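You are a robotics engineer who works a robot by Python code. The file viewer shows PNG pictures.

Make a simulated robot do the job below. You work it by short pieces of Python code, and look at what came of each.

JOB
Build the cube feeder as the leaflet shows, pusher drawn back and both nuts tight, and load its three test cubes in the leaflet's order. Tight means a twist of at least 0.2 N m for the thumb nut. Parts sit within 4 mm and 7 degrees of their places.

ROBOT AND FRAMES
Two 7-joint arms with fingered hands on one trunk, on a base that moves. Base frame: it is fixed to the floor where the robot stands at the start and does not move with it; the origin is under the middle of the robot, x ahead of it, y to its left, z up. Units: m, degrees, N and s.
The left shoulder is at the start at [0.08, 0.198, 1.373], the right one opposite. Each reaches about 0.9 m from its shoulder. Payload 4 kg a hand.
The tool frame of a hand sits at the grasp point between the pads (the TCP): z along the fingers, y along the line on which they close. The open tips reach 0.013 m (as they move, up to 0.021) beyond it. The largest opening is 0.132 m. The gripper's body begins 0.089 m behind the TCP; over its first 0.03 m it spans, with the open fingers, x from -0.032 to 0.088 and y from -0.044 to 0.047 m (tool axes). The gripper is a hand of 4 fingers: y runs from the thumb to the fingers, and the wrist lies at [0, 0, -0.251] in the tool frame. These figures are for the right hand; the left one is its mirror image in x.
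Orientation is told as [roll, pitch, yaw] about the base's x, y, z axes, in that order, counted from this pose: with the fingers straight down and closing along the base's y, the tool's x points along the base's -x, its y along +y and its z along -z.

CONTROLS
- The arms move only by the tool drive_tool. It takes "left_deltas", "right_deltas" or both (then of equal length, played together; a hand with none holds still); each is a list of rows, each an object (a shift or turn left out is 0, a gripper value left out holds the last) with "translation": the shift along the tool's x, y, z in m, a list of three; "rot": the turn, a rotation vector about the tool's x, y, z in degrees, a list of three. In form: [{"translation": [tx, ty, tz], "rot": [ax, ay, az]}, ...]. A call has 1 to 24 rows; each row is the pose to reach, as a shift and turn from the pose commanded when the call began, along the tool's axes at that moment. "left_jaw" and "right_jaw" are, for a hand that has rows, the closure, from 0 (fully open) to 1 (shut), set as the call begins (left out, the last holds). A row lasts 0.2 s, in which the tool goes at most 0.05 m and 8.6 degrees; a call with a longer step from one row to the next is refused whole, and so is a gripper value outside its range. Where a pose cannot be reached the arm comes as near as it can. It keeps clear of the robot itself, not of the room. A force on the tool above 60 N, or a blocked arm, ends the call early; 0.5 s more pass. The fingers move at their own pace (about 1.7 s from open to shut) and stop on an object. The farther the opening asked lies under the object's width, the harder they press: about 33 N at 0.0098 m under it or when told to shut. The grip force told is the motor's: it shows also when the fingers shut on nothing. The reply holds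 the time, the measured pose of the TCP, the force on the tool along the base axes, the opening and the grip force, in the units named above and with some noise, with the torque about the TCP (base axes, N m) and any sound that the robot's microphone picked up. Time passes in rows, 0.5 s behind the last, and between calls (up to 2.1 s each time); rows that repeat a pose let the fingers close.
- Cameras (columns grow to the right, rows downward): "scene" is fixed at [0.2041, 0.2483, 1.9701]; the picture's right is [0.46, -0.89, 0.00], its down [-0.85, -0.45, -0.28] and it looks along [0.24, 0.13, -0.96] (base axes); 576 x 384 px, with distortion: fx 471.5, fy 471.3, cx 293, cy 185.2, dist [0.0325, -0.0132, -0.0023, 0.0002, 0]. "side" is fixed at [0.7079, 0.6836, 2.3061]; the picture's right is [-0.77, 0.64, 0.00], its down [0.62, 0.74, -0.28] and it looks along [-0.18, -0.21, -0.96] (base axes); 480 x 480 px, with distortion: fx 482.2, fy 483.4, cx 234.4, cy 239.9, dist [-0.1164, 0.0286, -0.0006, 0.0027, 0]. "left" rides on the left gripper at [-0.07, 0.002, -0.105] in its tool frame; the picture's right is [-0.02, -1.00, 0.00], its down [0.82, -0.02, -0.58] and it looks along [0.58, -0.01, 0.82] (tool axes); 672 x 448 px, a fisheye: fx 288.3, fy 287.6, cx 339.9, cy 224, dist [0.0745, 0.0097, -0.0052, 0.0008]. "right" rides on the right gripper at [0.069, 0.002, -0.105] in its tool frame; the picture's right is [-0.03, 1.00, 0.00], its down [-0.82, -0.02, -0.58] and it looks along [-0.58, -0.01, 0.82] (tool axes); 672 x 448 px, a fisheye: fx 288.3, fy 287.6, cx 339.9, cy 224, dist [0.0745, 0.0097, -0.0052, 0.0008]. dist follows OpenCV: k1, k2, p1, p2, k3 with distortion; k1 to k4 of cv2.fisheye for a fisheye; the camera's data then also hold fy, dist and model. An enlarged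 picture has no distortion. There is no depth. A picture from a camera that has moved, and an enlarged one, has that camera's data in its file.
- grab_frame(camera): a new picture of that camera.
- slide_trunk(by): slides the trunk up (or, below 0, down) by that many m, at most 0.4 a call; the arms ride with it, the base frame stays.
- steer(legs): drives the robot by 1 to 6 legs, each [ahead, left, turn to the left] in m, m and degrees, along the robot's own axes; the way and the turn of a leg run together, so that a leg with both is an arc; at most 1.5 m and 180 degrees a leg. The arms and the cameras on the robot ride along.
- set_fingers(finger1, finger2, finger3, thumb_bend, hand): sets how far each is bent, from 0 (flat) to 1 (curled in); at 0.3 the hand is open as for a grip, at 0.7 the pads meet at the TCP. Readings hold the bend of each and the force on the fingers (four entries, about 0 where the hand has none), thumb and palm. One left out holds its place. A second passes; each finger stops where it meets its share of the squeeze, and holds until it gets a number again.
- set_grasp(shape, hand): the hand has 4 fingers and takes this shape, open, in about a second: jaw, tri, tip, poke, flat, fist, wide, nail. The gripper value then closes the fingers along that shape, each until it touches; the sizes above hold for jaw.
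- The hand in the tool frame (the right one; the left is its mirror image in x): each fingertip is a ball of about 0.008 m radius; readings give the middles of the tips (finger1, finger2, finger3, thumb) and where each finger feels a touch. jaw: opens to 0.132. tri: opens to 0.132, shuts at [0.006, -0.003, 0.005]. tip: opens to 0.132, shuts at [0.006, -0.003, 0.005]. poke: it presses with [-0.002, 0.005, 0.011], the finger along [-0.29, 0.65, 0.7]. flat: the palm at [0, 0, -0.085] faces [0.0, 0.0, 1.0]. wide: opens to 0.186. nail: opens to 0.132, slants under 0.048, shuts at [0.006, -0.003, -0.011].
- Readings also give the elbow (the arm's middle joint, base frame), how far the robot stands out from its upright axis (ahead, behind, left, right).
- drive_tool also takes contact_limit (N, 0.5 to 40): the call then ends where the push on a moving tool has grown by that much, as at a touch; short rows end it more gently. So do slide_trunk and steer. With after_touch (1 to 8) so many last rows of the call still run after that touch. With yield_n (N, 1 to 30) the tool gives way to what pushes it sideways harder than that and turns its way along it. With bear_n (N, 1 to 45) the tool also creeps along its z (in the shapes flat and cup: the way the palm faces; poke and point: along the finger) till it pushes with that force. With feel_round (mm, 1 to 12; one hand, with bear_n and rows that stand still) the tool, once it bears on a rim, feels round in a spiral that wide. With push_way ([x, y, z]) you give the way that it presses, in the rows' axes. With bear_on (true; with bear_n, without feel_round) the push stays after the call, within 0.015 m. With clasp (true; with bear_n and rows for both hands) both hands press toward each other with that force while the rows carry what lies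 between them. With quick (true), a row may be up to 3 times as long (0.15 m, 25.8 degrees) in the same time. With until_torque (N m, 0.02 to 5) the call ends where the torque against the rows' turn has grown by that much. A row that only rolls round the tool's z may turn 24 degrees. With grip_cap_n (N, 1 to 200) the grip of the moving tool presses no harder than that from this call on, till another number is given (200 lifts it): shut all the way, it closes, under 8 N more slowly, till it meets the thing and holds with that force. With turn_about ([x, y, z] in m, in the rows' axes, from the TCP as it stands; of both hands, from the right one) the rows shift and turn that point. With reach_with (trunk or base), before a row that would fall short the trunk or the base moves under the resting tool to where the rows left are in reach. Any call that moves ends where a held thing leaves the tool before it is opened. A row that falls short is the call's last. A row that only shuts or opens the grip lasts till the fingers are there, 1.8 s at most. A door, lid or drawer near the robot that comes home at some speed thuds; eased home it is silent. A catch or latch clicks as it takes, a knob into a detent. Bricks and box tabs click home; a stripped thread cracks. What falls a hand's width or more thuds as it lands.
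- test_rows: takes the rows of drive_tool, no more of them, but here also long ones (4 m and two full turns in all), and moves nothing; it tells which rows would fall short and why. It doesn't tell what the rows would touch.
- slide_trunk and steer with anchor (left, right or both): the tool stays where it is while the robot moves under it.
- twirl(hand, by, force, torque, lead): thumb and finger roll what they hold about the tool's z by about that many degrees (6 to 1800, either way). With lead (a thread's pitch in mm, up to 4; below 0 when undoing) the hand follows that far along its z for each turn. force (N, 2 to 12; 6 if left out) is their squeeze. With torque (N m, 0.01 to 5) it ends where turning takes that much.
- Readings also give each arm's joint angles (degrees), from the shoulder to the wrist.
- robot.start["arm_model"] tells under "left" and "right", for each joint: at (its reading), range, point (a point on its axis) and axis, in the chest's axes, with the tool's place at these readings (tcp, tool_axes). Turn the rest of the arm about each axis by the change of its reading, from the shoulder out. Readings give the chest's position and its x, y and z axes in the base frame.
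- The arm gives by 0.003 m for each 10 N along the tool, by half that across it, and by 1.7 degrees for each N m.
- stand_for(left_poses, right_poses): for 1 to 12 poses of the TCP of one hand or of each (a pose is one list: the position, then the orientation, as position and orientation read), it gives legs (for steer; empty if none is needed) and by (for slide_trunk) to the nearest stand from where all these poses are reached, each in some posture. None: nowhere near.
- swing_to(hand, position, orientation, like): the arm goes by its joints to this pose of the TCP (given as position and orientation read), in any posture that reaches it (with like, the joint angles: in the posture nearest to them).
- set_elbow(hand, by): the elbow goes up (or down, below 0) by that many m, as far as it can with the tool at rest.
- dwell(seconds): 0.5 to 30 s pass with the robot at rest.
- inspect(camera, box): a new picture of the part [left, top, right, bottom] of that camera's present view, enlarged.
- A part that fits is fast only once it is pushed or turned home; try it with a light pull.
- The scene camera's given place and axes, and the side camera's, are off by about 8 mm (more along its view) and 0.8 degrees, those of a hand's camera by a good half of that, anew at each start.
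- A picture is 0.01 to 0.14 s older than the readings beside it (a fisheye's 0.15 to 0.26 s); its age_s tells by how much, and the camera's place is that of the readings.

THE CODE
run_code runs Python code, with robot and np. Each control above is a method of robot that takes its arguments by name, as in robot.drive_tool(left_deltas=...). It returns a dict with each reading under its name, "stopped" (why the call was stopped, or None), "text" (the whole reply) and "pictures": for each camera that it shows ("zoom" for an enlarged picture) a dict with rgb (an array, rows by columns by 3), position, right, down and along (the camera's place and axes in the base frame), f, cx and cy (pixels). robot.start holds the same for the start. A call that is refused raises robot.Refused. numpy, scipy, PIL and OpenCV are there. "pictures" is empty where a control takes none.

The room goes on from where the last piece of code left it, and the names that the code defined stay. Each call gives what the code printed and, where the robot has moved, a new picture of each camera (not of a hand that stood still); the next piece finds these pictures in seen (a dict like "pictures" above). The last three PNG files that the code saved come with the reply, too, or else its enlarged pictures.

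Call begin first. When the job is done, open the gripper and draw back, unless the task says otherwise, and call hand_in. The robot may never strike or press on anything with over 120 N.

Request:
begin()

```text
The code runs in /workdir/runs/start0.
clock: 0.0
left_position: [0.3944, 0.3212, 1.0276]
left_orientation: [0.1, 0.0, 0.0]
left_contact_force: [-0.2, -0.2, -0.4]
left_moment: [0.01, 0.0, 0.02]
left_width: 0.1317
left_grip_force: 0.0
left_shape: jaw
left_bend: [0.3, 0.3, 0.3, 0.3]
left_finger forces: [0.1, 0.0, 0.0, 0.1, 0.0, 0.1]
left_fingertips: [[-0.0183, 0.0741, 0.0051], [0.0179, 0.0747, 0.0048], [0.0175, -0.0739, 0.005], [-0.0177, -0.074, 0.0047]]
left_joint angles: [21.6, -41.2, 95.1, 62.2, 67.7, -156.9, 136.1]
left_elbow: [0.1227, 0.2158, 1.1754]
right_position: [0.385, -0.048, 1.0266]
right_orientation: [0.1, 0.0, -0.1]
right_contact_force: [0.4, -0.1, 0.7]
right_moment: [-0.02, 0.0, 0.02]
right_width: 0.1319
right_grip_force: 0.0
right_shape: jaw
right_bend: [0.3, 0.3, 0.3, 0.3]
right_finger forces: [0.0, 0.0, 0.0, 0.0, 0.1, 0.1]
right_fingertips: [[0.0187, 0.0745, 0.0049], [-0.0179, 0.0747, 0.0045], [-0.0183, -0.0743, 0.004], [0.0177, -0.0741, 0.0053]]
right_joint angles: [-26.1, -37.7, 90.5, 65.3, 105.8, 163.9, 41.9]
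right_elbow: [0.1262, -0.1742, 1.1665]
trunk travel left (down, up): [-0.783, 0.057]
robot x, y, heading: [0.0015, 0.0021, 0.2]
stands out: [0.489, 0.275, 0.406, 0.318]
chest position: [0.0021, 0.0011, 1.3729]
chest axes: [[1.0, 0.0, -0.0012], [0.0, 1.0, -0.0005], [0.0012, 0.0005, 1.0]]
at 0 s; pictures: scene, right, left, side
```

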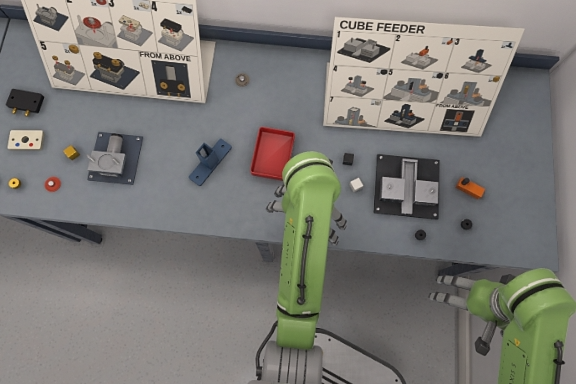

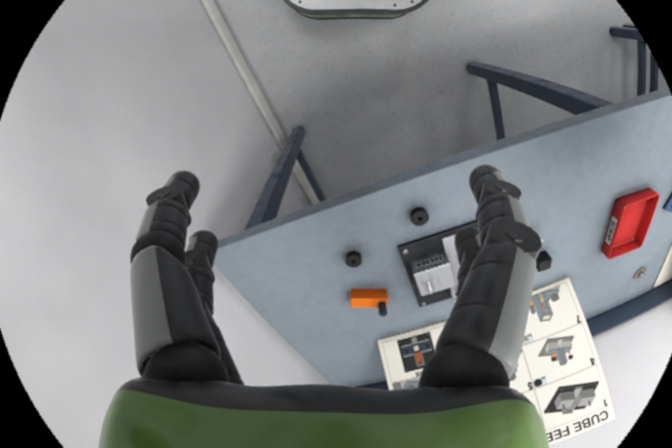

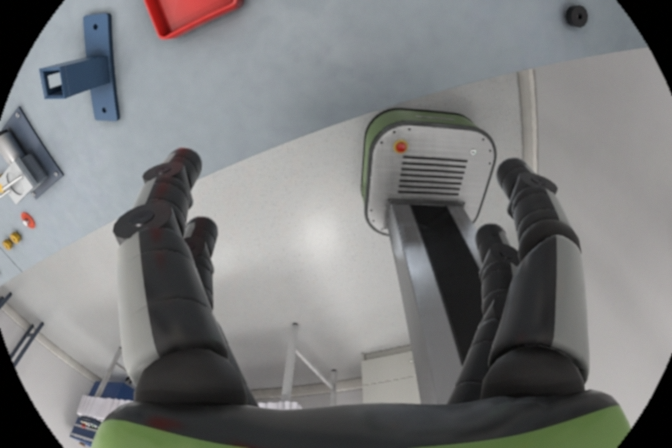

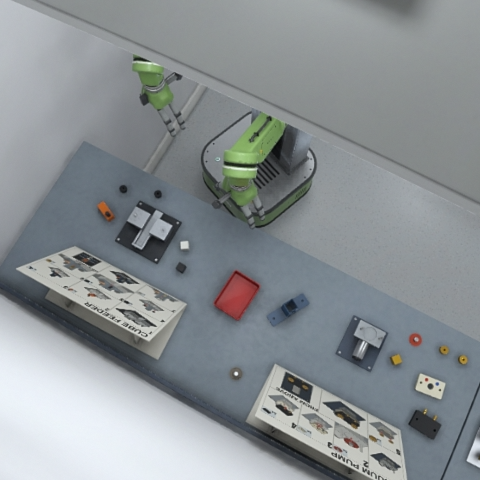

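```python
from PIL import Image
import cv2
def save(p,name): Image.fromarray(np.asarray(p['rgb']).astype('uint8')).save(name)
r=robot.inspect(camera='scene',box=[320,10,530,150]); save(r['pictures']['zoom'],'a.png')
print({k:(v if k!='rgb' else v.shape) for k,v in r['pictures']['zoom'].items()})
r=robot.inspect(camera='scene',box=[330,135,510,255]); save(r['pictures']['zoom'],'b.png')
print(robot.start.keys())
print({k:(v if k!='rgb' else v.shape) for k,v in robot.start['pictures']['scene'].items()})
print(robot.start['arm_model'])
```

```text
{'position': array([0.2041, 0.2483, 1.9701]), 'right': array([ 0.463 , -0.8864,  0.    ]), 'down': array([-0.852 , -0.445 , -0.2757]), 'along': array([ 0.2444,  0.1277, -0.9612]), 'f': 1298.8, 'cx': -72.9, 'cy': 479.4, 'age_s': 0.037, 'rgb': (384, 576, 3)}
dict_keys(['stopped', 'text', 'clock', 'left_position', 'left_orientation', 'left_contact_force', 'left_moment', 'left_width', 'left_grip_force', 'left_shape', 'left_bend', 'left_finger forces', 'left_fingertips', 'left_joint angles', 'left_elbow', 'right_position', 'right_orientation', 'right_contact_force', 'right_moment', 'right_width', 'right_grip_force', 'right_shape', 'right_bend', 'right_finger forces', 'right_fingertips', 'right_joint angles', 'right_elbow', 'trunk travel left (down, up)', 'robot x, y, heading', 'stands out', 'chest position', 'chest axes', 'pictures', 'arm_model'])
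{'position': array([0.2041, 0.2483, 1.9701]), 'right': array([ 0.463 , -0.8864,  0.    ]), 'down': array([-0.852 , -0.445 , -0.2757]), 'along': array([ 0.2444,  0.1277, -0.9612]), 'f': 471.5, 'cx': 293.0, 'cy': 185.2, 'fy': 471.3, 'dist': array([ 0.0325, -0.0132, -0.0023,  0.0002,  0.    ]), 'model': 'radial', 'age_s': 0.037, 'rgb': (384, 576, 3)}
{'left': {'at': [21.61, -41.16, 95.14, 62.2, 67.74, -156.92, 136.13], 'range': [[-107.0, 107.0], [-66.0, 124.0], [-26.0, 95.0], [2.0, 147.0], [-164.0, 164.0], [-164.0, 164.0], [-172.0, 172.0]], 'point': [[0.0782, 0.1968, 0.1004], [0.0783, 0.1968, 0.0003], [-0.0243, 0.1562, -0.1262], [0.1218, 0.2141, -0.1957], [0.218, 0.2522, -0.1848], [0.391, 0.3207, -0.093], [0.3912, 0.3209, -0.163]], 'axis': [[-0.0012, -0.0005, 1.0], [0.3683, -0.9297, 0.0], [0.3683, -0.9297, 0.0], [0.3683, -0.9297, 0.0], [-0.8338, -0.3303, -0.4424], [-0.6259, -0.6007, 0.4974], [-0.0026, -0.0019, 1.0]], 'slides': [False, False, False, False, False, False, False], 'tcp': [0.3916, 0.3212, -0.3443], 'tool_axes': [[-1.0, 0.0006, -0.0026], [0.0006, 1.0, 0.0019], [0.0026, 0.0019, -1.0]]}, 'right': {'at': [-26.11, -37.75, 90.54, 65.28, 105.81, 163.87, 41.93], 'range': [[-107.0, 107.0], [-66.0, 124.0], [-26.0, 95.0], [2.0, 147.0], [-164.0, 164.0], [-164.0, 164.0], [-172.0, 172.0]], 'point': [[0.0782, -0.1983, 0.1002], [0.0783, -0.1982, 0.0001], [-0.0138, -0.2434, -0.1328], [0.1259, -0.1749, -0.2054], [0.2185, -0.1295, -0.1912], [0.3827, -0.049, -0.0933], [0.3829, -0.0489, -0.1633]], 'axis': [[0.0012, 0.0005, -1.0], [0.4402, -0.8979, 0.0001], [0.4402, -0.8979, 0.0001], [0.4402, -0.8979, 0.0001], [0.7917, 0.3881, 0.4717], [0.6451, 0.5789, -0.4987], [0.0016, 0.0007, -1.0]], 'slides': [False, False, False, False, False, False, False], 'tcp': [0.3831, -0.0488, -0.3446], 'tool_axes':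 [[-1.0, 0.0001, -0.0016], [0.0001, 1.0, 0.0007], [0.0016, 0.0007, -1.0]]}}
at 0 s; pictures: a.png, b.png
```

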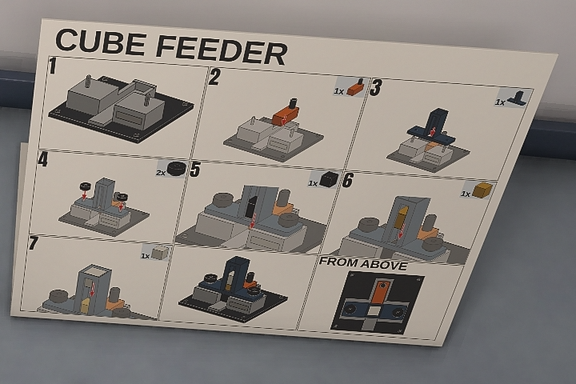

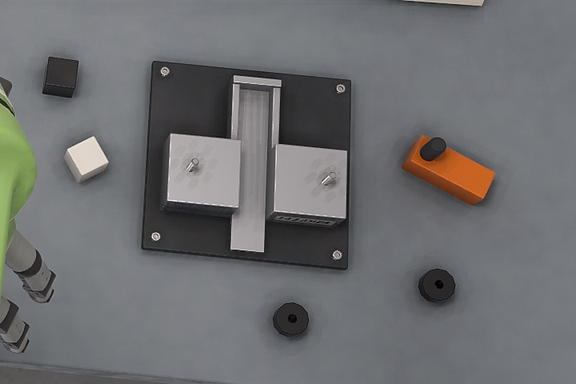

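```python
def zoom(cam,box,name=None):
    r=robot.inspect(camera=cam,box=[int(x) for x in box]); p=r['pictures']['zoom']
    if name: save(p,name)
    return p
def tile(ps,name,cols=2,scale=1):
    ims=[np.asarray(p['rgb'] if isinstance(p,dict) else p).astype('uint8') for p in ps]
    h=max(i.shape[0] for i in ims); w=max(i.shape[1] for i in ims)
    rows=(len(ims)+cols-1)//cols
    out=np.zeros((rows*h,cols*w,3),'uint8')
    for k,i in enumerate(ims): out[(k//cols)*h:(k//cols)*h+i.shape[0],(k%cols)*w:(k%cols)*w+i.shape[1]]=i
    if scale!=1: out=cv2.resize(out,None,fx=scale,fy=scale,interpolation=cv2.INTER_CUBIC)
    Image.fromarray(out).save(name)
boxes=[[330,27,402,75],[388,30,460,78],[445,33,517,81],[326,60,398,108],[380,63,452,111],[436,66,508,114],[324,88,396,136],[372,92,444,140],[426,94,498,142]]
ps=[zoom('scene',b) for b in boxes]
tile(ps[:4],'a.png'); tile(ps[4:8],'b.png'); tile(ps[8:],'c.png',1,1.5)
```

```text
at 0 s; pictures: a.png, b.png, c.png
```

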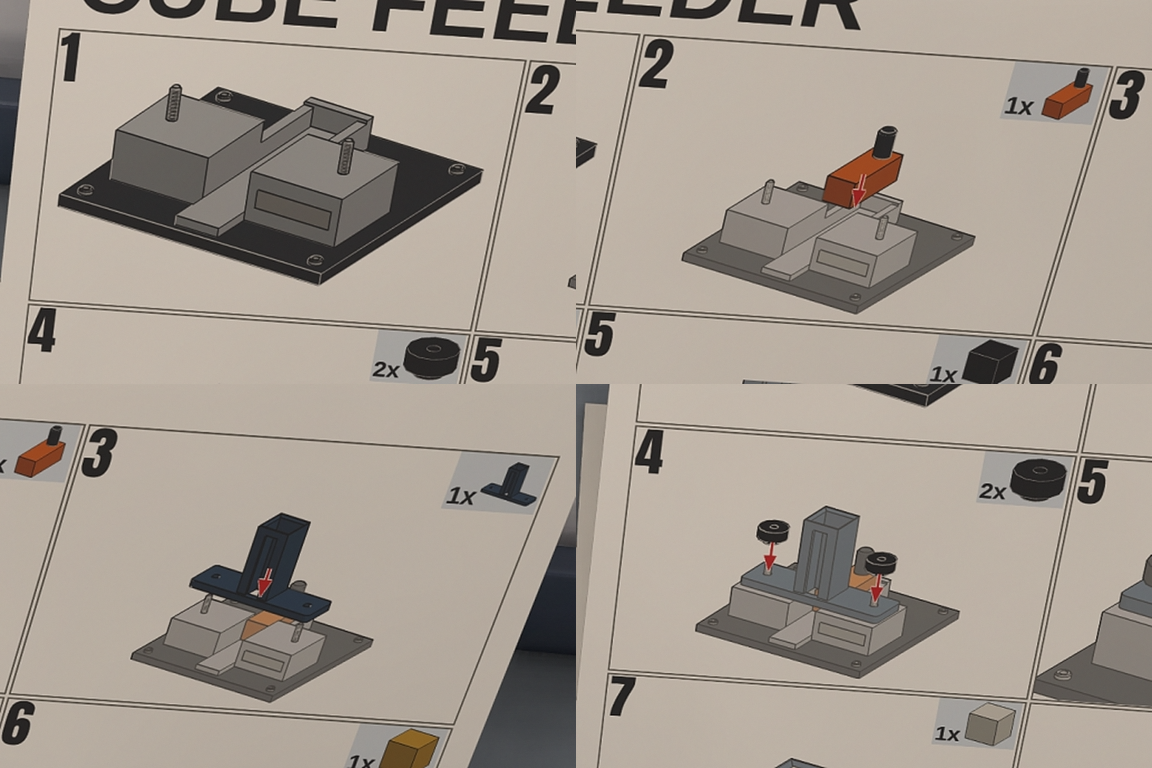

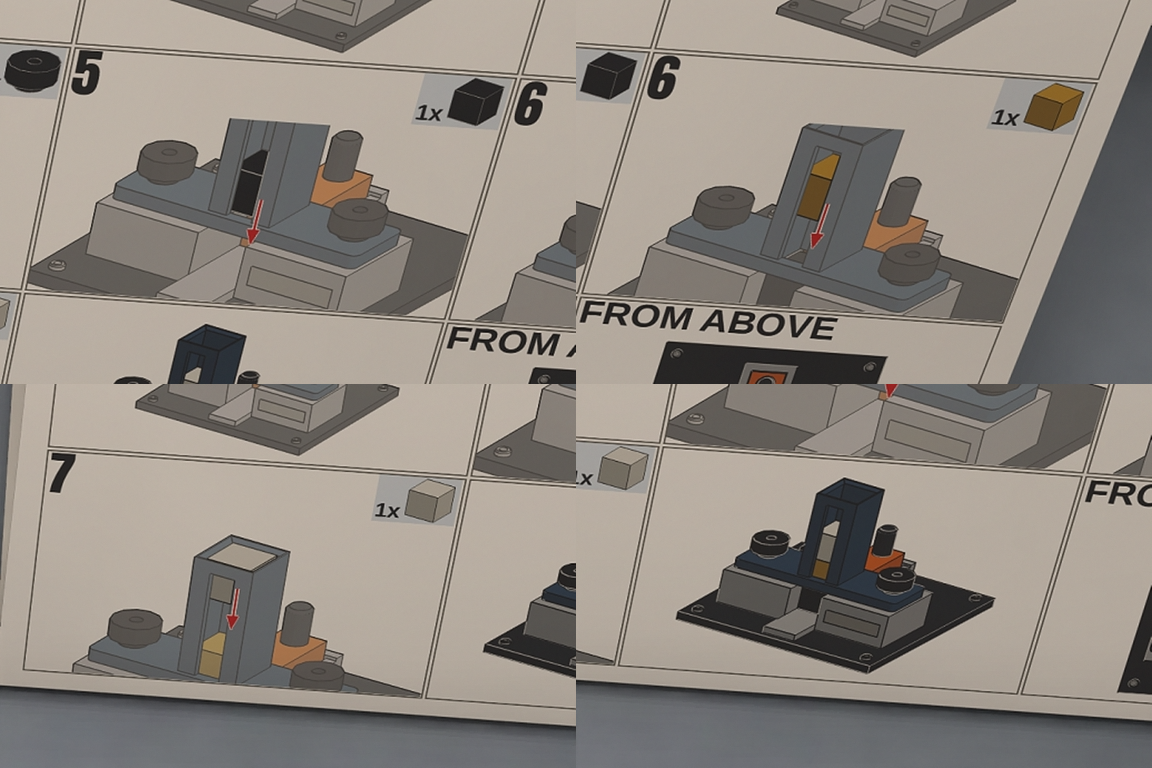

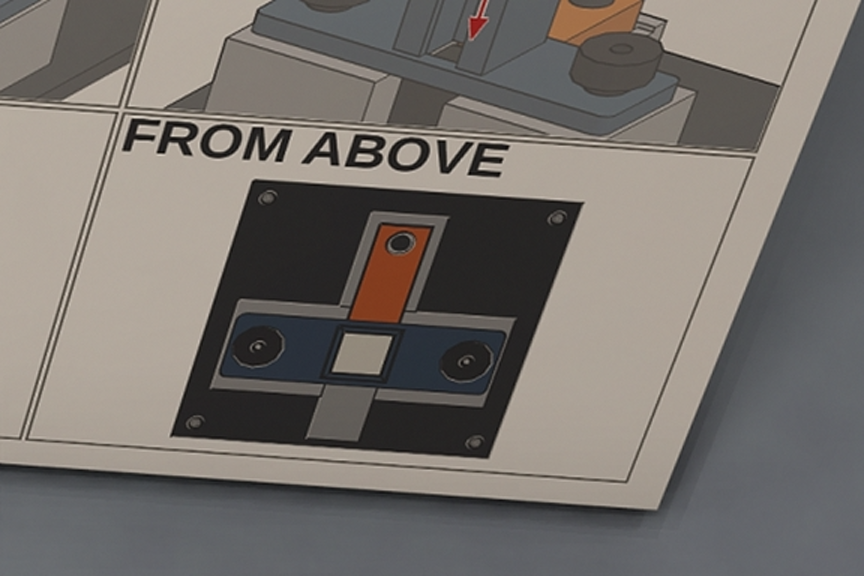

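```python
ps=[zoom('scene',b) for b in [[0,80,170,200],[160,110,310,210],[10,0,230,120],[200,50,290,110]]]
tile(ps,'a.png')
ps=[zoom('side',b) for b in [[80,160,210,290],[190,240,330,380],[320,300,480,460],[260,280,320,340]]]
tile(ps,'b.png')
```

```text
at 0 s; pictures: a.png, b.png
```

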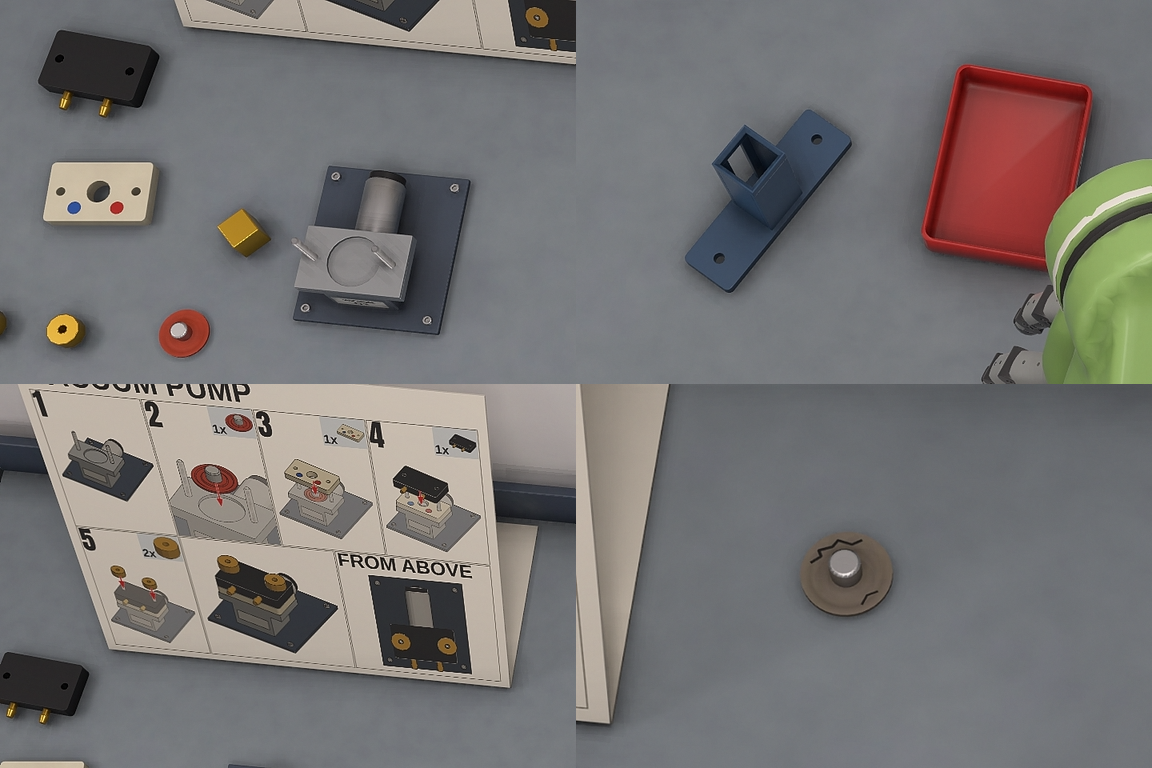

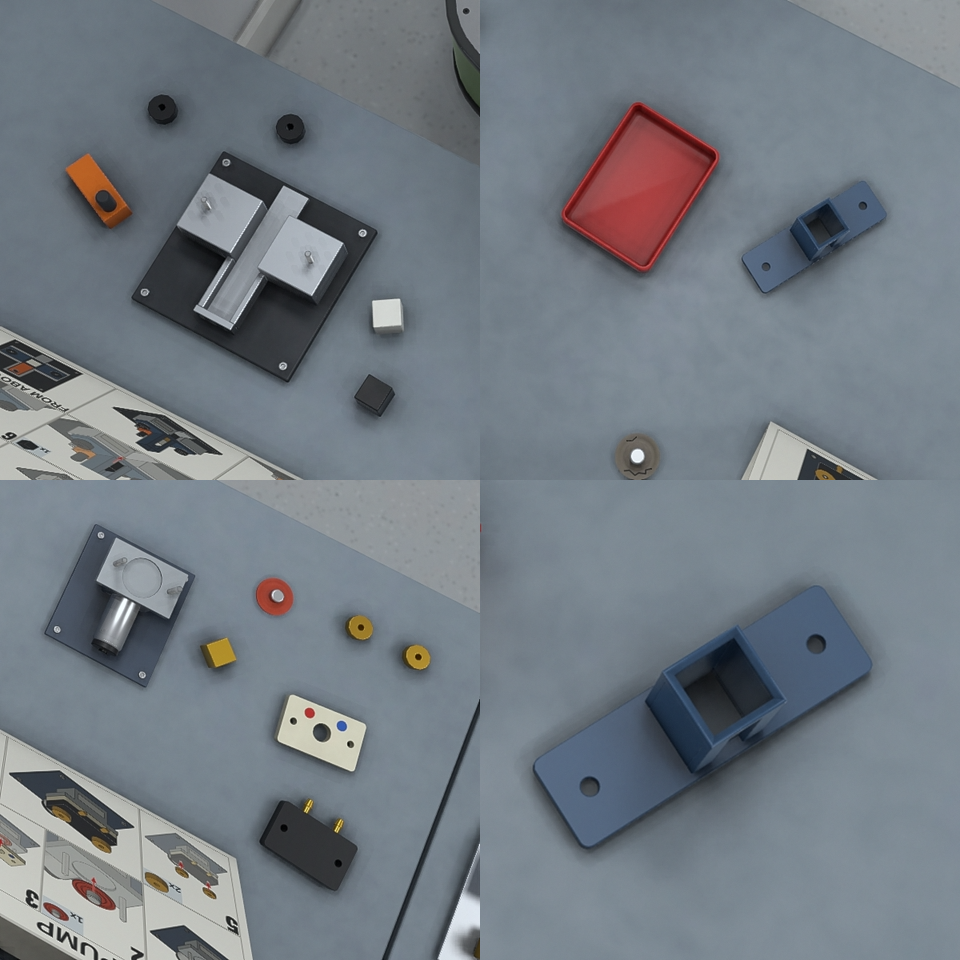

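```python
from scipy.spatial.transform import Rotation as Rot
from scipy.optimize import least_squares
np.set_printoptions(precision=4,suppress=True,linewidth=150)
def camR(p): return np.stack([p['right'],p['down'],p['along']],1)
def Kmat(p): return np.array([[p['f'],0,p['cx']],[0,p.get('fy',p['f']),p['cy']],[0,0,1.]])
def ray(p,u,v):
    pt=np.array([[[u,v]]],float)
    m=p.get('model')
    if m is None or 'dist' not in p: x=np.array([(u-p['cx'])/p['f'],(v-p['cy'])/p.get('fy',p['f'])])
    elif 'fish' in m: x=cv2.fisheye.undistortPoints(pt,Kmat(p),np.array(p['dist'],float)).ravel()
    else: x=cv2.undistortPoints(pt,Kmat(p),np.array(p['dist'],float)).ravel()
    d=camR(p)@np.array([x[0],x[1],1.]); return np.array(p['position'],float),d/np.linalg.norm(d)
def proj(p,P):
    P=np.atleast_2d(np.array(P,float)); X=(P-p['position'])@camR(p)
    m=p.get('model')
    if m is None or 'dist' not in p: uv=np.stack([X[:,0]/X[:,2]*p['f']+p['cx'],X[:,1]/X[:,2]*p.get('fy',p['f'])+p['cy']],1)
    elif 'fish' in m:
        r=np.hypot(X[:,0],X[:,1])+1e-12; th=np.arctan2(r,X[:,2]); k=p['dist']
        td=th*(1+k[0]*th**2+k[1]*th**4+k[2]*th**6+k[3]*th**8)
        uv=np.stack([X[:,0]/r*td*p['f']+p['cx'],X[:,1]/r*td*p['fy']+p['cy']],1)
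    else: uv=cv2.projectPoints(X.reshape(-1,1,3),np.zeros(3),np.zeros(3),Kmat(p),np.array(p['dist'],float))[0].reshape(-1,2)
    return uv if len(uv)>1 else uv[0]
def atz(p,u,v,z):
    o,d=ray(p,u,v); return o+d*(z-o[2])/d[2]
def tri(obs):
    A=np.zeros((3,3));b=np.zeros(3);rs=[ray(*o) for o in obs]
    for o,d in rs:
        M=np.eye(3)-np.outer(d,d);A+=M;b+=M@o
    P=np.linalg.solve(A,b)
    return P,[float(np.linalg.norm(np.cross(P-o,d))) for o,d in rs]
Z={}
Z['s_base']=zoom('scene',[350,145,470,225],'a.png')
Z['d_base']=zoom('side',[108,192,190,274],'b.png')
print(robot.start['pictures']['right'].get('model'))
print({k:(v if k!='rgb' else v.shape) for k,v in robot.start['pictures']['right'].items()})
```

```text
fisheye
{'position': array([ 0.314 , -0.0473,  1.1329]), 'right': array([0.0255, 0.9997, 0.0001]), 'down': array([ 0.8169, -0.0209,  0.5764]), 'along': array([ 0.5762, -0.0147, -0.8172]), 'f': 288.3, 'cx': 339.9, 'cy': 224.0, 'fy': 287.6, 'dist': array([ 0.0745,  0.0097, -0.0052,  0.0008]), 'model': 'fisheye', 'age_s': 0.232, 'rgb': (448, 672, 3)}
at 0 s; pictures: a.png, b.png
```

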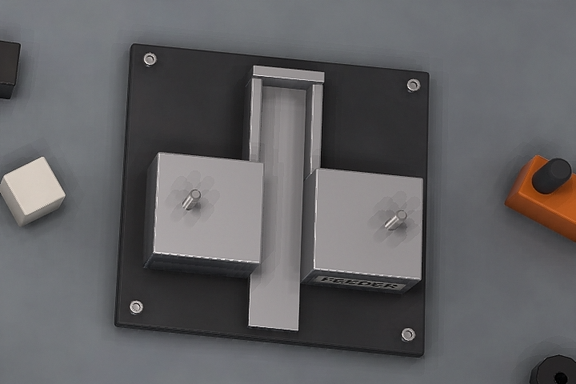

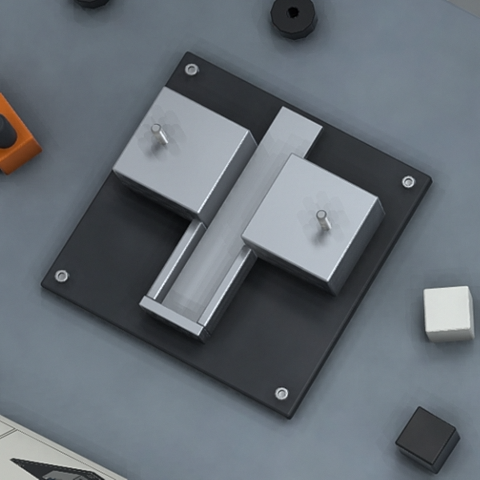

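```python
s,d=Z['s_base'],Z['d_base']
for n,a,b in [('scrFL',(136,307),(408,182)),('scrFR',(408,334),(191,69)),('scrBL',(150,59),(281,393)),('scrBR',(413,85),(62,275)),('studL',(195,194),(322,214)),('studR',(402,214),(156,128))]:
    print(n,tri([(s,*a),(d,*b)]))
s,d=robot.start['pictures']['scene'],robot.start['pictures']['side']
for n,a,b in [('nut1',(420.5,235),(158.5,194.5)),('nut2',(466.5,224),(124,189)),('white',(357,184),(185,245)),('black',(349,158),(181.5,267.5)),('pusher',(471,187),(106,211)),('yellow',(71,152),(396,359)),('mag',(205,150),(300,301)),('tableFR',(566,266),(84,141))]:
    print(n,tri([(s,*a),(d,*b)]))
print(atz(s,100,222,0.8),atz(s,540,266,0.8))
```

```text
scrFL (array([0.5368, 0.1869, 0.8241]), [0.00316324764350885, 0.0031632476435088557])
scrFR (array([0.5892, 0.0555, 0.8252]), [0.002205755644714545, 0.0022057556447144474])
scrBL (array([0.6655, 0.2373, 0.8209]), [0.0031953930770979287, 0.003195393077098042])
scrBR (array([0.7176, 0.1058, 0.8215]), [0.0024236836464847904, 0.0024236836464847046])
studL (array([0.5894, 0.1877, 0.8732]), [0.0031263350183308642, 0.0031263350183308156])
studR (array([0.6285, 0.0907, 0.8729]), [0.0025677693756378287, 0.0025677693756377433])
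nut1 (array([0.5249, 0.0682, 0.8253]), [0.003568497433492506, 0.003568497433492405])
nut2 (array([ 0.6014, -0.0203,  0.8286]), [0.002935050509026186, 0.0029350505090263495])
white (array([0.5664, 0.2625, 0.8356]), [0.00498766370736027, 0.004987663707360318])
black (array([0.6203, 0.3109, 0.8311]), [0.00577199088946734, 0.005771990889467156])
pusher (array([0.6929, 0.0058, 0.8324]), [0.002772909066419327, 0.002772909066419352])
yellow (array([0.3039, 0.9485, 0.8301]), [0.0080317609742299, 0.008031760974229977])
mag (array([0.4364, 0.6225, 0.9338]), [0.01899253004569949, 0.01899253004569954])
tableFR (array([ 0.6066, -0.2527,  0.8451]), [0.008291248749736243, 0.008291248749736416])
[0.1912 0.789  0.8   ] [ 0.5981 -0.2262  0.8   ]
at 0 s; pictures: none, as the robot has not moved
```

```python
TH=np.radians(21.5); U=np.array([np.cos(TH),np.sin(TH),0]); V=np.array([-np.sin(TH),np.cos(TH),0]); ZZ=np.array([0,0,1.])
def uv(P): P=np.array(P); return np.array([P@U,P@V,P[2]])
def W(u,v,z): return u*U+v*V+z*ZZ
s,d=robot.start['pictures']['scene'],robot.start['pictures']['side']
for n,a,b in [('leafTL',(335,17),(155,342)),('leafTR',(523,29),(16,268)),('leafBL',(323,125),(185,304)),('leafBR',(481,136),(76,247))]:
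    P,e=tri([(s,*a),(d,*b)]); print(n,uv(P),e)
print('skirt',uv(atz(s,456,300,0)),uv(atz(s,456,380,0)),uv(atz(d,205,88,0)),uv(atz(d,155,172,0)))
print('robot base',[atz(d,*q,0.2) for q in [(203,165),(215,195),(255,222),(280,215),(313,185),(315,155)]])
print('table legs',uv(atz(s,265,260,0.0)),uv(atz(s,98,240,0)),uv(atz(s,440,272,0)))
R0=np.diag([-1.,1,-1])
def ori2R(o): return Rot.from_euler('xyz',o,degrees=True).as_matrix()@R0
def R2ori(R): return Rot.from_matrix(R@R0).as_euler('xyz',degrees=True)
last=robot.start
def pose(h,r=None):
    r=r or last
    return np.array(r[h+'_position'],float),ori2R(r[h+'_orientation'])
print(robot.stand_for(right_poses=[list(W(0.646,-0.249,0.83))+[0,0,21.5],list(W(0.62,-0.094,1.0))+[0,0,21.5],list(W(0.51,-0.13,0.82))+[0,0,21.5],list(W(0.69,0.06,0.82))+[0,0,21.5]]))
```

```text
leafTL [0.928  0.1436 1.0671] [0.011566378669972436, 0.011566378669972337]
leafTR [ 0.9441 -0.2781  1.0648] [0.0007250824347656934, 0.0007250824347657449]
leafBL [0.7831 0.1312 0.8146] [0.001185040447961387, 0.0011850404479611283]
leafBR [ 0.7952 -0.2794  0.8116] [0.0043746732773158395, 0.004374673277315704]
skirt [ 0.4312 -0.4909  0.    ] [ 0.1295 -0.493   0.    ] [-0.3731 -0.5093  0.    ] [ 0.1933 -0.4868  0.    ]
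robot base [array([ 0.1902, -0.1698,  0.2   ]), array([ 0.2432, -0.0137,  0.2   ]), array([0.1861, 0.2073, 0.2   ]), array([0.0753, 0.2556, 0.2   ]), array([-0.1437,  0.2435,  0.2   ]), array([-0.2573,  0.135 ,  0.2   ])]
table legs [0.5086 0.2976 0.    ] [0.5181 1.0027 0.    ] [ 0.5367 -0.4249  0.    ]
{'stopped': None, 'text': 'legs: [[0.225, 0.15, 0.0], [0.0, 0.0, 15.0]]\nby: 0.0', 'legs': [[0.225, 0.15, 0.0], [0.0, 0.0, 15.0]], 'by': 0.0, 'pictures': {}}
at 0 s; pictures: scene, side
```

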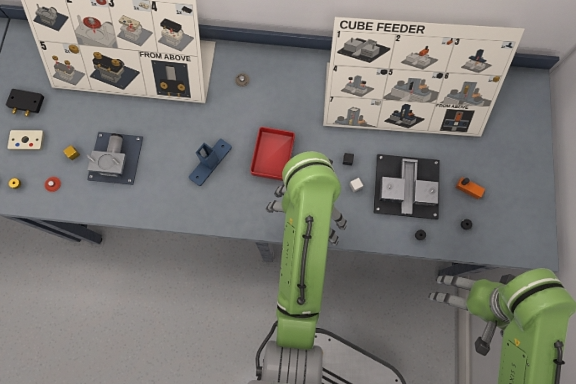

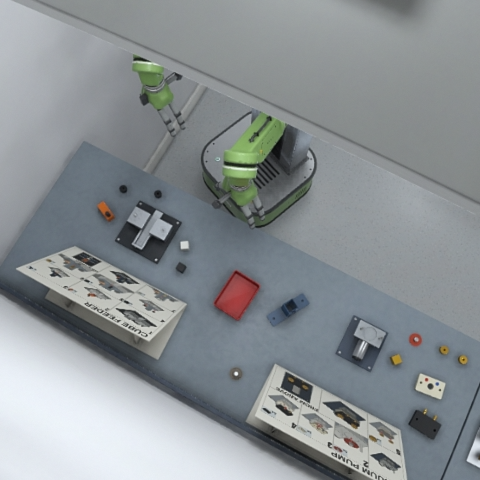

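```python
AM=robot.start['arm_model']
def fk(h,q):
    m=AM[h]; R=np.eye(3); t=np.zeros(3)
    for i in range(7):
        a=np.array(m['axis'][i]); a=a/np.linalg.norm(a); p=np.array(m['point'][i])
        Ri=Rot.from_rotvec(a*np.radians(q[i]-m['at'][i])).as_matrix()
        t=t+R@(p-Ri@p); R=R@Ri
    return R@np.array(m['tcp'])+t, R@np.array(m['tool_axes']).T
def ik(h,p,R,q0=None):
    m=AM[h]; lo,hi=np.array(m['range']).T
    q0=np.clip(np.array(m['at'] if q0 is None else q0,float),lo+.5,hi-.5)
    def f(q):
        pp,RR=fk(h,q); return np.r_[(pp-p)*100,Rot.from_matrix(RR@R.T).as_rotvec()*20,(q-q0)*1e-4]
    s=least_squares(f,q0,bounds=(lo,hi)); return s.x,np.linalg.norm(s.fun[:6])
for dz in [-0.55,-0.45,-0.35,-0.25]:
  for x in [0.35,0.45,0.5,0.55,0.6,0.65]:
    q,e=ik('right',np.array([x,-0.15,dz]),ori2R([0,0,0]))
    print(dz,x,np.round(q),round(e,2))
```

```text
-0.55 0.35 [-10. -42.  59.  76. 143. 113.  63.] 0.0
-0.55 0.45 [ -7. -20.  54.  58. 143. 113.  60.] 0.0
-0.55 0.5 [ -7.  -7.  48.  49. 144. 111.  60.] 0.0
-0.55 0.55 [ -6.   8.  40.  41. 146. 107.  62.] 0.0
-0.55 0.6 [ -5.  25.  26.  32. 149. 101.  64.] 0.0
-0.55 0.65 [ -5.  62. -12.  19. 156.  82.  71.] 0.01
-0.45 0.35 [-10. -46.  68.  86. 127. 138.  48.] 0.0
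-0.45 0.45 [ -7. -24.  66.  64. 129. 136.  46.] 0.0
-0.45 0.5 [ -7. -11.  61.  55. 131. 133.  47.] 0.0
-0.45 0.55 [ -6.   3.  53.  47. 134. 129.  49.] 0.0
-0.45 0.6 [ -5.  18.  42.  39. 137. 123.  53.] 0.0
-0.45 0.65 [ -5.  37.  26.  30. 143. 114.  57.] 0.0
-0.35 0.35 [-10. -57.  93.  81. 109. 160.  29.] 0.0
-0.35 0.45 [ -7. -28.  88.  56. 112. 158.  29.] 0.0
-0.35 0.5 [ -7. -12.  78.  49. 113. 155.  30.] 0.0
-0.35 0.55 [ -6.   4.  67.  44. 117. 151.  33.] 0.0
-0.35 0.6 [ -5.  19.  53.  39. 122. 145.  38.] 0.0
-0.35 0.65 [ -5.  36.  37.  33. 130. 135.  45.] 0.0
-0.25 0.35 [-10. -65.  95. 100. 106. 164.  26.] 4.91
-0.25 0.45 [ -7. -31.  95.  64. 106. 164.  23.] 4.31
-0.25 0.5 [ -7.  -9.  95.  35. 106. 164.  22.] 2.25
-0.25 0.55 [ -6.   9.  88.  21. 106. 164.  22.] 0.0
-0.25 0.6 [ -5.  25.  68.  25. 108. 162.  23.] 0.0
-0.25 0.65 [ -5.  42.  45.  28. 115. 154.  30.] 0.0
at 0 s; pictures: none, as the robot has not moved
```

```python
def call(fn,**kw):
    global last
    r=getattr(robot,fn)(**kw)
    if 'right_position' in r or 'left_position' in r:
        last={**last,**r}
    return r
def show(h,r=None):
    r=r or last
    print(h,'uvz',uv(r[h+'_position']),'ori',r[h+'_orientation'],'F',r[h+'_contact_force'],'M',r[h+'_moment'],'w',r[h+'_width'],'g',r[h+'_grip_force'],'stop',r.get('stopped'))
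r=call('steer',legs=[[0,0,21.3],[0.14,0.03,0]])
print(r['text'])
```

```text
clock: 3.1
left_position: [0.3717, 0.5266, 1.0266]
left_orientation: [0.0, 0.2, 21.5]
left_contact_force: [0.4, 0.0, 0.7]
left_moment: [-0.03, -0.03, -0.02]
left_width: 0.1317
left_grip_force: 0.0
left_shape: jaw
left_bend: [0.3, 0.3, 0.3, 0.3]
left_finger forces: [0.0, 0.0, 0.0, 0.1, 0.0, 0.0]
left_fingertips: [[-0.0183, 0.0741, 0.0051], [0.0179, 0.0747, 0.0048], [0.0175, -0.0739, 0.005], [-0.0177, -0.074, 0.0047]]
left_joint angles: [21.6, -41.0, 95.2, 61.9, 67.8, -157.0, 136.2]
left_elbow: [0.1533, 0.3259, 1.1768]
right_position: [0.4974, 0.1782, 1.0268]
right_orientation: [-0.1, 0.2, 21.5]
right_contact_force: [-0.6, -0.3, 0.0]
right_moment: [-0.01, 0.0, -0.01]
right_width: 0.1319
right_grip_force: 0.1
right_shape: jaw
right_bend: [0.3, 0.3, 0.3, 0.3]
right_finger forces: [0.1, 0.1, 0.1, 0.1, 0.0, 0.0]
right_fingertips: [[0.0187, 0.0745, 0.0049], [-0.0179, 0.0747, 0.0045], [-0.0183, -0.0743, 0.004], [0.0177, -0.0741, 0.0053]]
right_joint angles: [-26.1, -37.6, 90.6, 65.0, 105.8, 163.9, 41.9]
right_elbow: [0.3027, -0.0369, 1.1693]
trunk travel left (down, up): [-0.782, 0.058]
robot x, y, heading: [0.1175, 0.0768, 21.6]
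stands out: [0.491, 0.275, 0.406, 0.317]
chest position: [0.125, 0.0831, 1.3728]
chest axes: [[0.9301, 0.3674, -0.0031], [-0.3674, 0.9301, -0.0008], [0.0026, 0.0019, 1.0]]
at 3 s; pictures: scene, right, left, side
```

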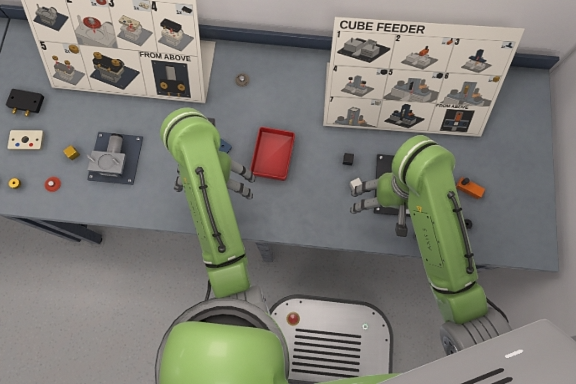

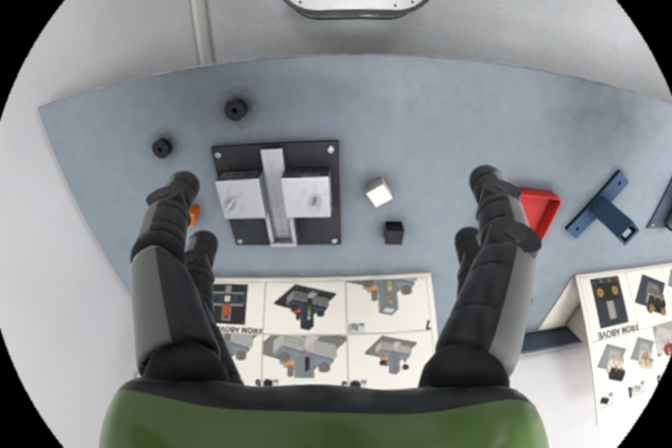

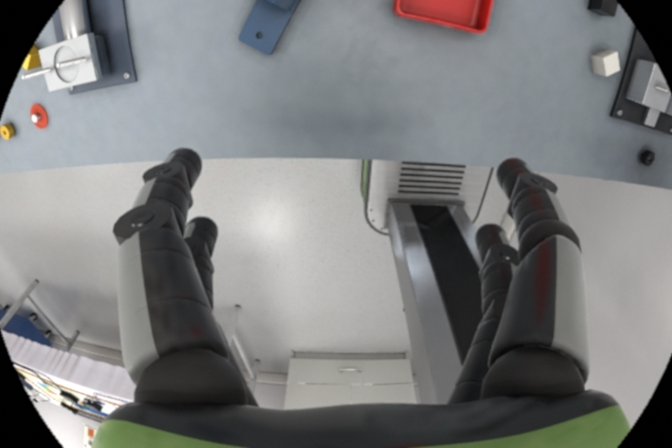

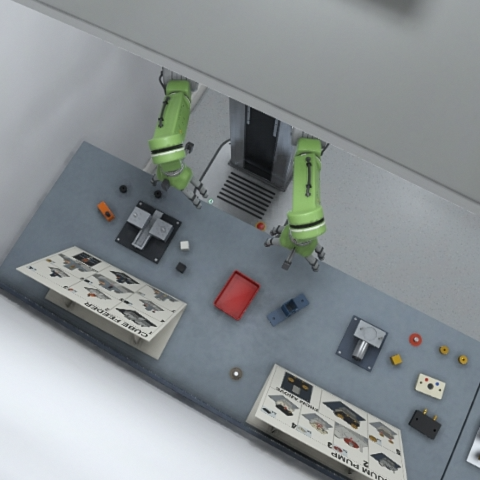

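```python
import time
def RY(yaw,pitch=0,roll=0):  # relative to bench
    return Rot.from_euler('z',21.5+yaw,degrees=True).as_matrix()@Rot.from_euler('xyz',[roll,pitch,0],degrees=True).as_matrix()@R0
def rows_to(p0,Rc,way,step=0.03,rstep=7.0):
    rows=[];pa,Ra=p0,Rc
    for (p,R) in way:
        rv=Rot.from_matrix(Ra.T@R).as_rotvec()
        n=int(max(1,np.ceil(np.linalg.norm(p-pa)/step),np.ceil(np.degrees(np.linalg.norm(rv))/rstep)))
        for i in range(1,n+1):
            pi=pa+(p-pa)*i/n; Ri=Ra@Rot.from_rotvec(rv*i/n).as_matrix()
            rows.append({'translation':[float(x) for x in Rc.T@(pi-p0)],'rot':[float(x) for x in Rot.from_matrix(Rc.T@Ri).as_rotvec(degrees=True)]})
        pa,Ra=p,R
    return rows
def goto(h,p=None,R=None,jaw=None,step=0.03,rstep=7.0,hold=1,test=True,quiet=False,**kw):
    p0,Rc=pose(h)
    p=p0 if p is None else np.array(p,float); R=Rc if R is None else R
    rows=rows_to(p0,Rc,[(p,R)],step,rstep)
    if len(rows)+hold>24:
        rv=Rot.from_matrix(Rc.T@R).as_rotvec()
        r=goto(h,(p+p0)/2,Rc@Rot.from_rotvec(rv/2).as_matrix(),jaw,step,rstep,0,test,True,**kw)
        if r['stopped']: show(h,r); return r
        return goto(h,p,R,jaw,step,rstep,hold,test,quiet,**kw)
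    rows=rows+[rows[-1]]*hold
    a={h+'_deltas':rows}
    if jaw is not None: a[h+'_jaw']=float(jaw)
    r=call('drive_tool',**a,**kw)
    if not quiet or r['stopped']: show(h,r)
    return r
p0,Rc=pose('right')
print(robot.test_rows(right_deltas=rows_to(p0,Rc,[(W(0.56,-0.094,0.97),RY(0))]))['text'])
r=goto('right',W(0.56,-0.094,0.97),RY(0)); print(r['text'])
```

```text
every row is in reach
right fingertips at the last pose, as now bent (base frame): [[0.511, 0.178, 0.966], [0.544, 0.192, 0.966], [0.599, 0.054, 0.966], [0.565, 0.041, 0.966]]
right uvz [ 0.5599 -0.095   0.9723] ori [0.1, 0.0, 21.5] F [-0.6, 0.0, 0.0] M [-0.03, 0.02, 0.0] w 0.1319 g 0.0 stop None
clock: 5.0
left_position: [0.368, 0.5246, 1.0266]
left_orientation: [0.0, 0.1, 21.5]
left_contact_force: [-0.4, 0.1, 0.3]
left_moment: [-0.01, 0.03, 0.04]
left_width: 0.1317
left_grip_force: 0.1
left_shape: jaw
left_bend: [0.3, 0.3, 0.3, 0.3]
left_finger forces: [0.0, 0.0, 0.0, 0.1, 0.0, 0.0]
left_fingertips: [[-0.0183, 0.0741, 0.0051], [0.0179, 0.0747, 0.0048], [0.0175, -0.0739, 0.005], [-0.0177, -0.074, 0.0047]]
left_joint angles: [21.6, -40.9, 94.5, 62.4, 67.5, -156.6, 135.9]
left_elbow: [0.1563, 0.3253, 1.1802]
right_position: [0.5558, 0.1168, 0.9723]
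right_orientation: [0.1, 0.0, 21.5]
right_contact_force: [-0.6, 0.0, 0.0]
right_moment: [-0.03, 0.02, 0.0]
right_width: 0.1319
right_grip_force: 0.0
right_shape: jaw
right_bend: [0.3, 0.3, 0.3, 0.3]
right_finger forces: [0.0, 0.0, 0.1, 0.0, 0.1, 0.0]
right_fingertips: [[0.0187, 0.0745, 0.0049], [-0.0179, 0.0747, 0.0045], [-0.0183, -0.0743, 0.004], [0.0177, -0.0741, 0.0053]]
right_joint angles: [-12.1, -34.2, 78.2, 68.3, 120.5, 147.1, 42.7]
right_elbow: [0.3098, -0.0492, 1.1436]
right joints allow a turn about the tool's z of: [140.0, -220.0]
trunk travel left (down, up): [-0.782, 0.058]
robot x, y, heading: [0.1174, 0.0767, 21.6]
stands out: [0.489, 0.275, 0.405, 0.281]
chest position: [0.123, 0.0807, 1.3758]
chest axes: [[0.93, 0.3674, -0.0015], [-0.3674, 0.93, -0.0003], [0.0013, 0.0008, 1.0]]
at 5 s; pictures: scene, right, side
```

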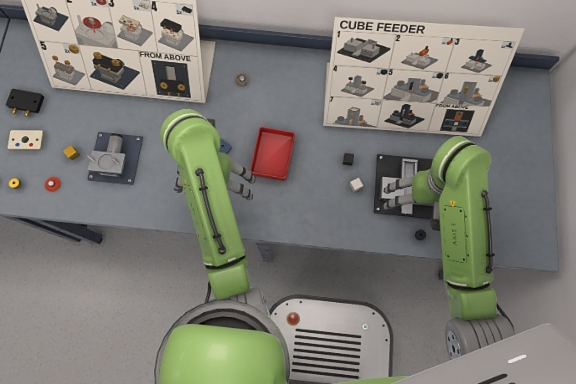

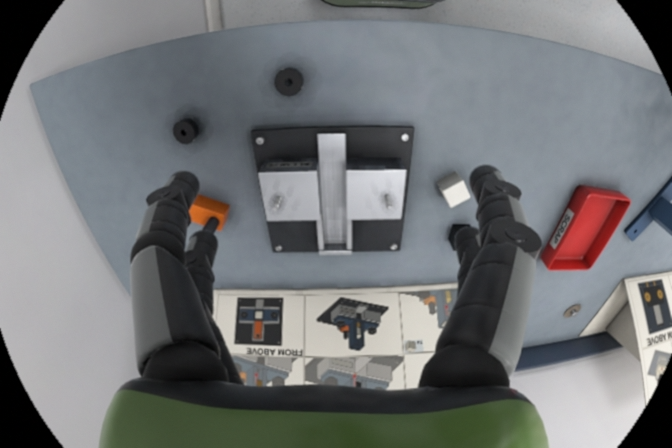

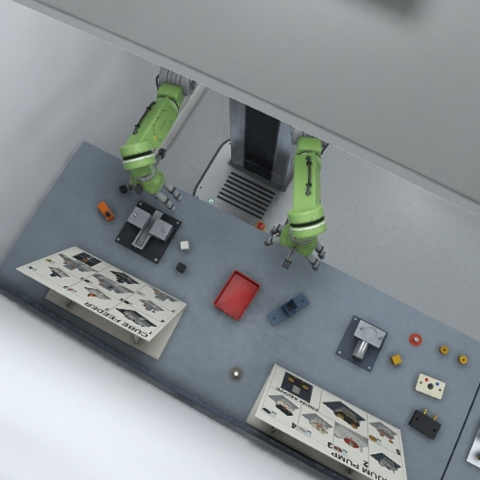

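```python
for i in range(4):
    r=call('dwell',seconds=0.5); print(r['right_position'],r['right_orientation'],r['chest position'])
r=robot.inspect(camera='right',box=[225,115,440,258]); p=r['pictures']['zoom']; save(p,'a.png')
print(r.keys()); print({k:(v if k!='rgb' else v.shape) for k,v in p.items()})
g=robot.grab_frame(camera='right'); print(g.keys()); p2=g['pictures']['right']; print({k:(v if k!='rgb' else v.shape) for k,v in p2.items()})
pp,RR=pose('right')
print(RR.T@(p2['position']-pp), RR.T@camR(p2))
```

```text
[0.5555, 0.1167, 0.9723] [0.1, 0.0, 21.5] [0.1227, 0.0807, 1.3758]
[0.5555, 0.1167, 0.9723] [0.1, 0.0, 21.5] [0.1227, 0.0807, 1.3758]
[0.5555, 0.1168, 0.9723] [0.1, 0.0, 21.5] [0.1227, 0.0807, 1.3758]
[0.5555, 0.1168, 0.9723] [0.1, 0.0, 21.5] [0.1227, 0.0807, 1.3758]
dict_keys(['stopped', 'text', '2.90 times; it has an f, cx and cy of its own', 'pictures'])
{'position': array([0.4895, 0.0946, 1.076 ]), 'right': array([-0.344 ,  0.939 , -0.0003]), 'down': array([0.7676, 0.2814, 0.5759]), 'along': array([ 0.5408,  0.1978, -0.8176]), 'f': 834.7, 'cx': 360.8, 'cy': 455.8, 'age_s': 0.233, 'rgb': (672, 672, 3)}
dict_keys(['stopped', 'text', 'taken', 'pictures'])
{'position': array([0.4895, 0.0946, 1.076 ]), 'right': array([-0.344 ,  0.939 , -0.0003]), 'down': array([0.7676, 0.2814, 0.5759]), 'along': array([ 0.5408,  0.1978, -0.8176]), 'f': 288.3, 'cx': 339.9, 'cy': 224.0, 'fy': 287.6, 'dist': array([ 0.0745,  0.0097, -0.0052,  0.0008]), 'model': 'fisheye', 'age_s': 0.233, 'rgb': (448, 672, 3)}
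[ 0.0695  0.0037 -0.1037] [[-0.0241 -0.8173 -0.5757]
 [ 0.9997 -0.0185 -0.0156]
 [ 0.002  -0.5759  0.8176]]
at 7 s; pictures: scene, side, a.png
```

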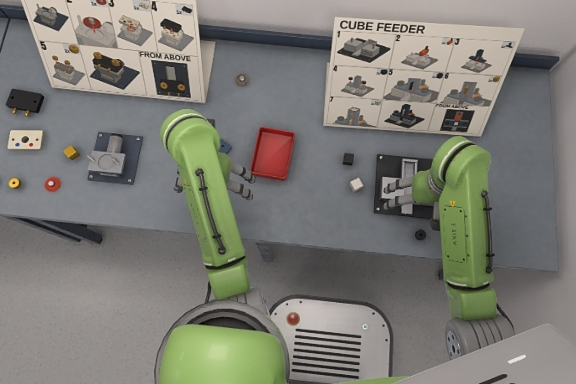

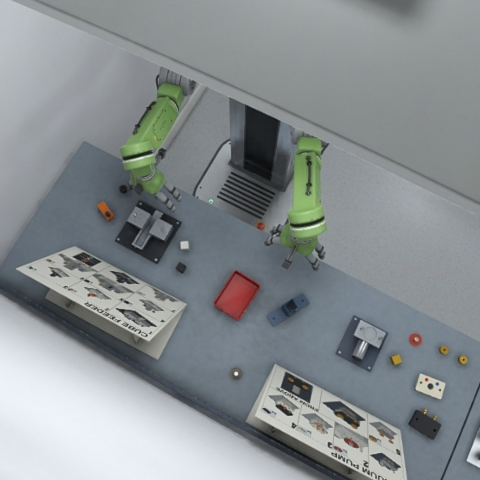

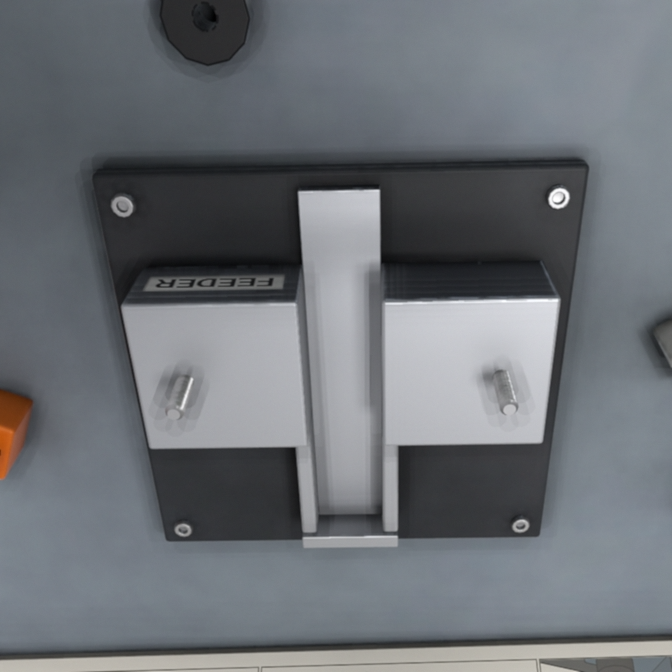

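```python
VIEWS=[]
def look(h,P,half=60,name=None,keep=True,full=None):
    g=full or robot.grab_frame(camera=h)['pictures'][h]
    c=proj(g,P)
    l=int(np.clip(c[0]-half,0,672-2*half)); t=int(np.clip(c[1]-half,0,448-2*half))
    z=zoom(h,[l,t,l+2*half,t+2*half],name)
    z=dict(z); z['tcp']=pose(h); z['hand']=h; z['full']=g
    if keep: VIEWS.append(z)
    return z
BC=W(0.637,-0.094,0.84)
look('right',BC,105)
for (u_,v_,z_,yaw) in [(0.60,-0.094,0.95,0),(0.637,-0.05,0.96,-90),(0.637,-0.14,0.96,90),(0.68,-0.094,0.96,180)]:
    if yaw==90: goto('right',W(0.62,-0.094,0.97),RY(0),quiet=True)
    r=goto('right',W(u_,v_,z_),RY(yaw)); r=call('dwell',seconds=1.0)
    z=look('right',BC,125)
    pp,RR=z['tcp']; print(RR.T@(z['position']-pp),r['right_joint angles'])
tile(VIEWS[1:3],'a.png');tile(VIEWS[3:5],'b.png')
```

```text
right uvz [ 0.5983 -0.0948  0.9489] ori [0.1, 0.0, 21.5] F [0.0, -0.4, 0.4] M [-0.03, 0.02, 0.01] w 0.1319 g 0.0 stop None
[ 0.0702  0.0026 -0.106 ] [-11.0, -22.1, 69.0, 62.7, 124.8, 141.6, 45.9]
right uvz [ 0.6373 -0.0497  0.9604] ori [0.1, -0.3, -68.7] F [-0.4, 0.1, -0.4] M [0.02, 0.02, -0.01] w 0.1319 g 0.0 stop None
[ 0.0702  0.0007 -0.1059] [-15.9, -2.1, 46.8, 70.4, 114.7, 153.6, 131.0]
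right uvz [ 0.6374 -0.1392  0.9587] ori [0.2, 0.3, 111.3] F [0.0, -0.6, -0.6] M [0.02, -0.02, -0.02] w 0.1319 g 0.0 stop None
[ 0.0677  0.0016 -0.1059] [-3.9, -18.5, 79.7, 42.5, 132.1, 130.9, -43.3]
right uvz [ 0.6779 -0.0908  0.9609] ori [0.1, 0.1, -158.1] F [0.0, -0.6, 0.4] M [0.02, -0.02, 0.0] w 0.1319 g 0.0 stop None
[ 0.0691  0.0024 -0.1061] [-9.3, -6.4, 80.9, 23.8, 138.3, 121.2, -122.5]
at 24 s; pictures: scene, right, side, a.png, b.png
```

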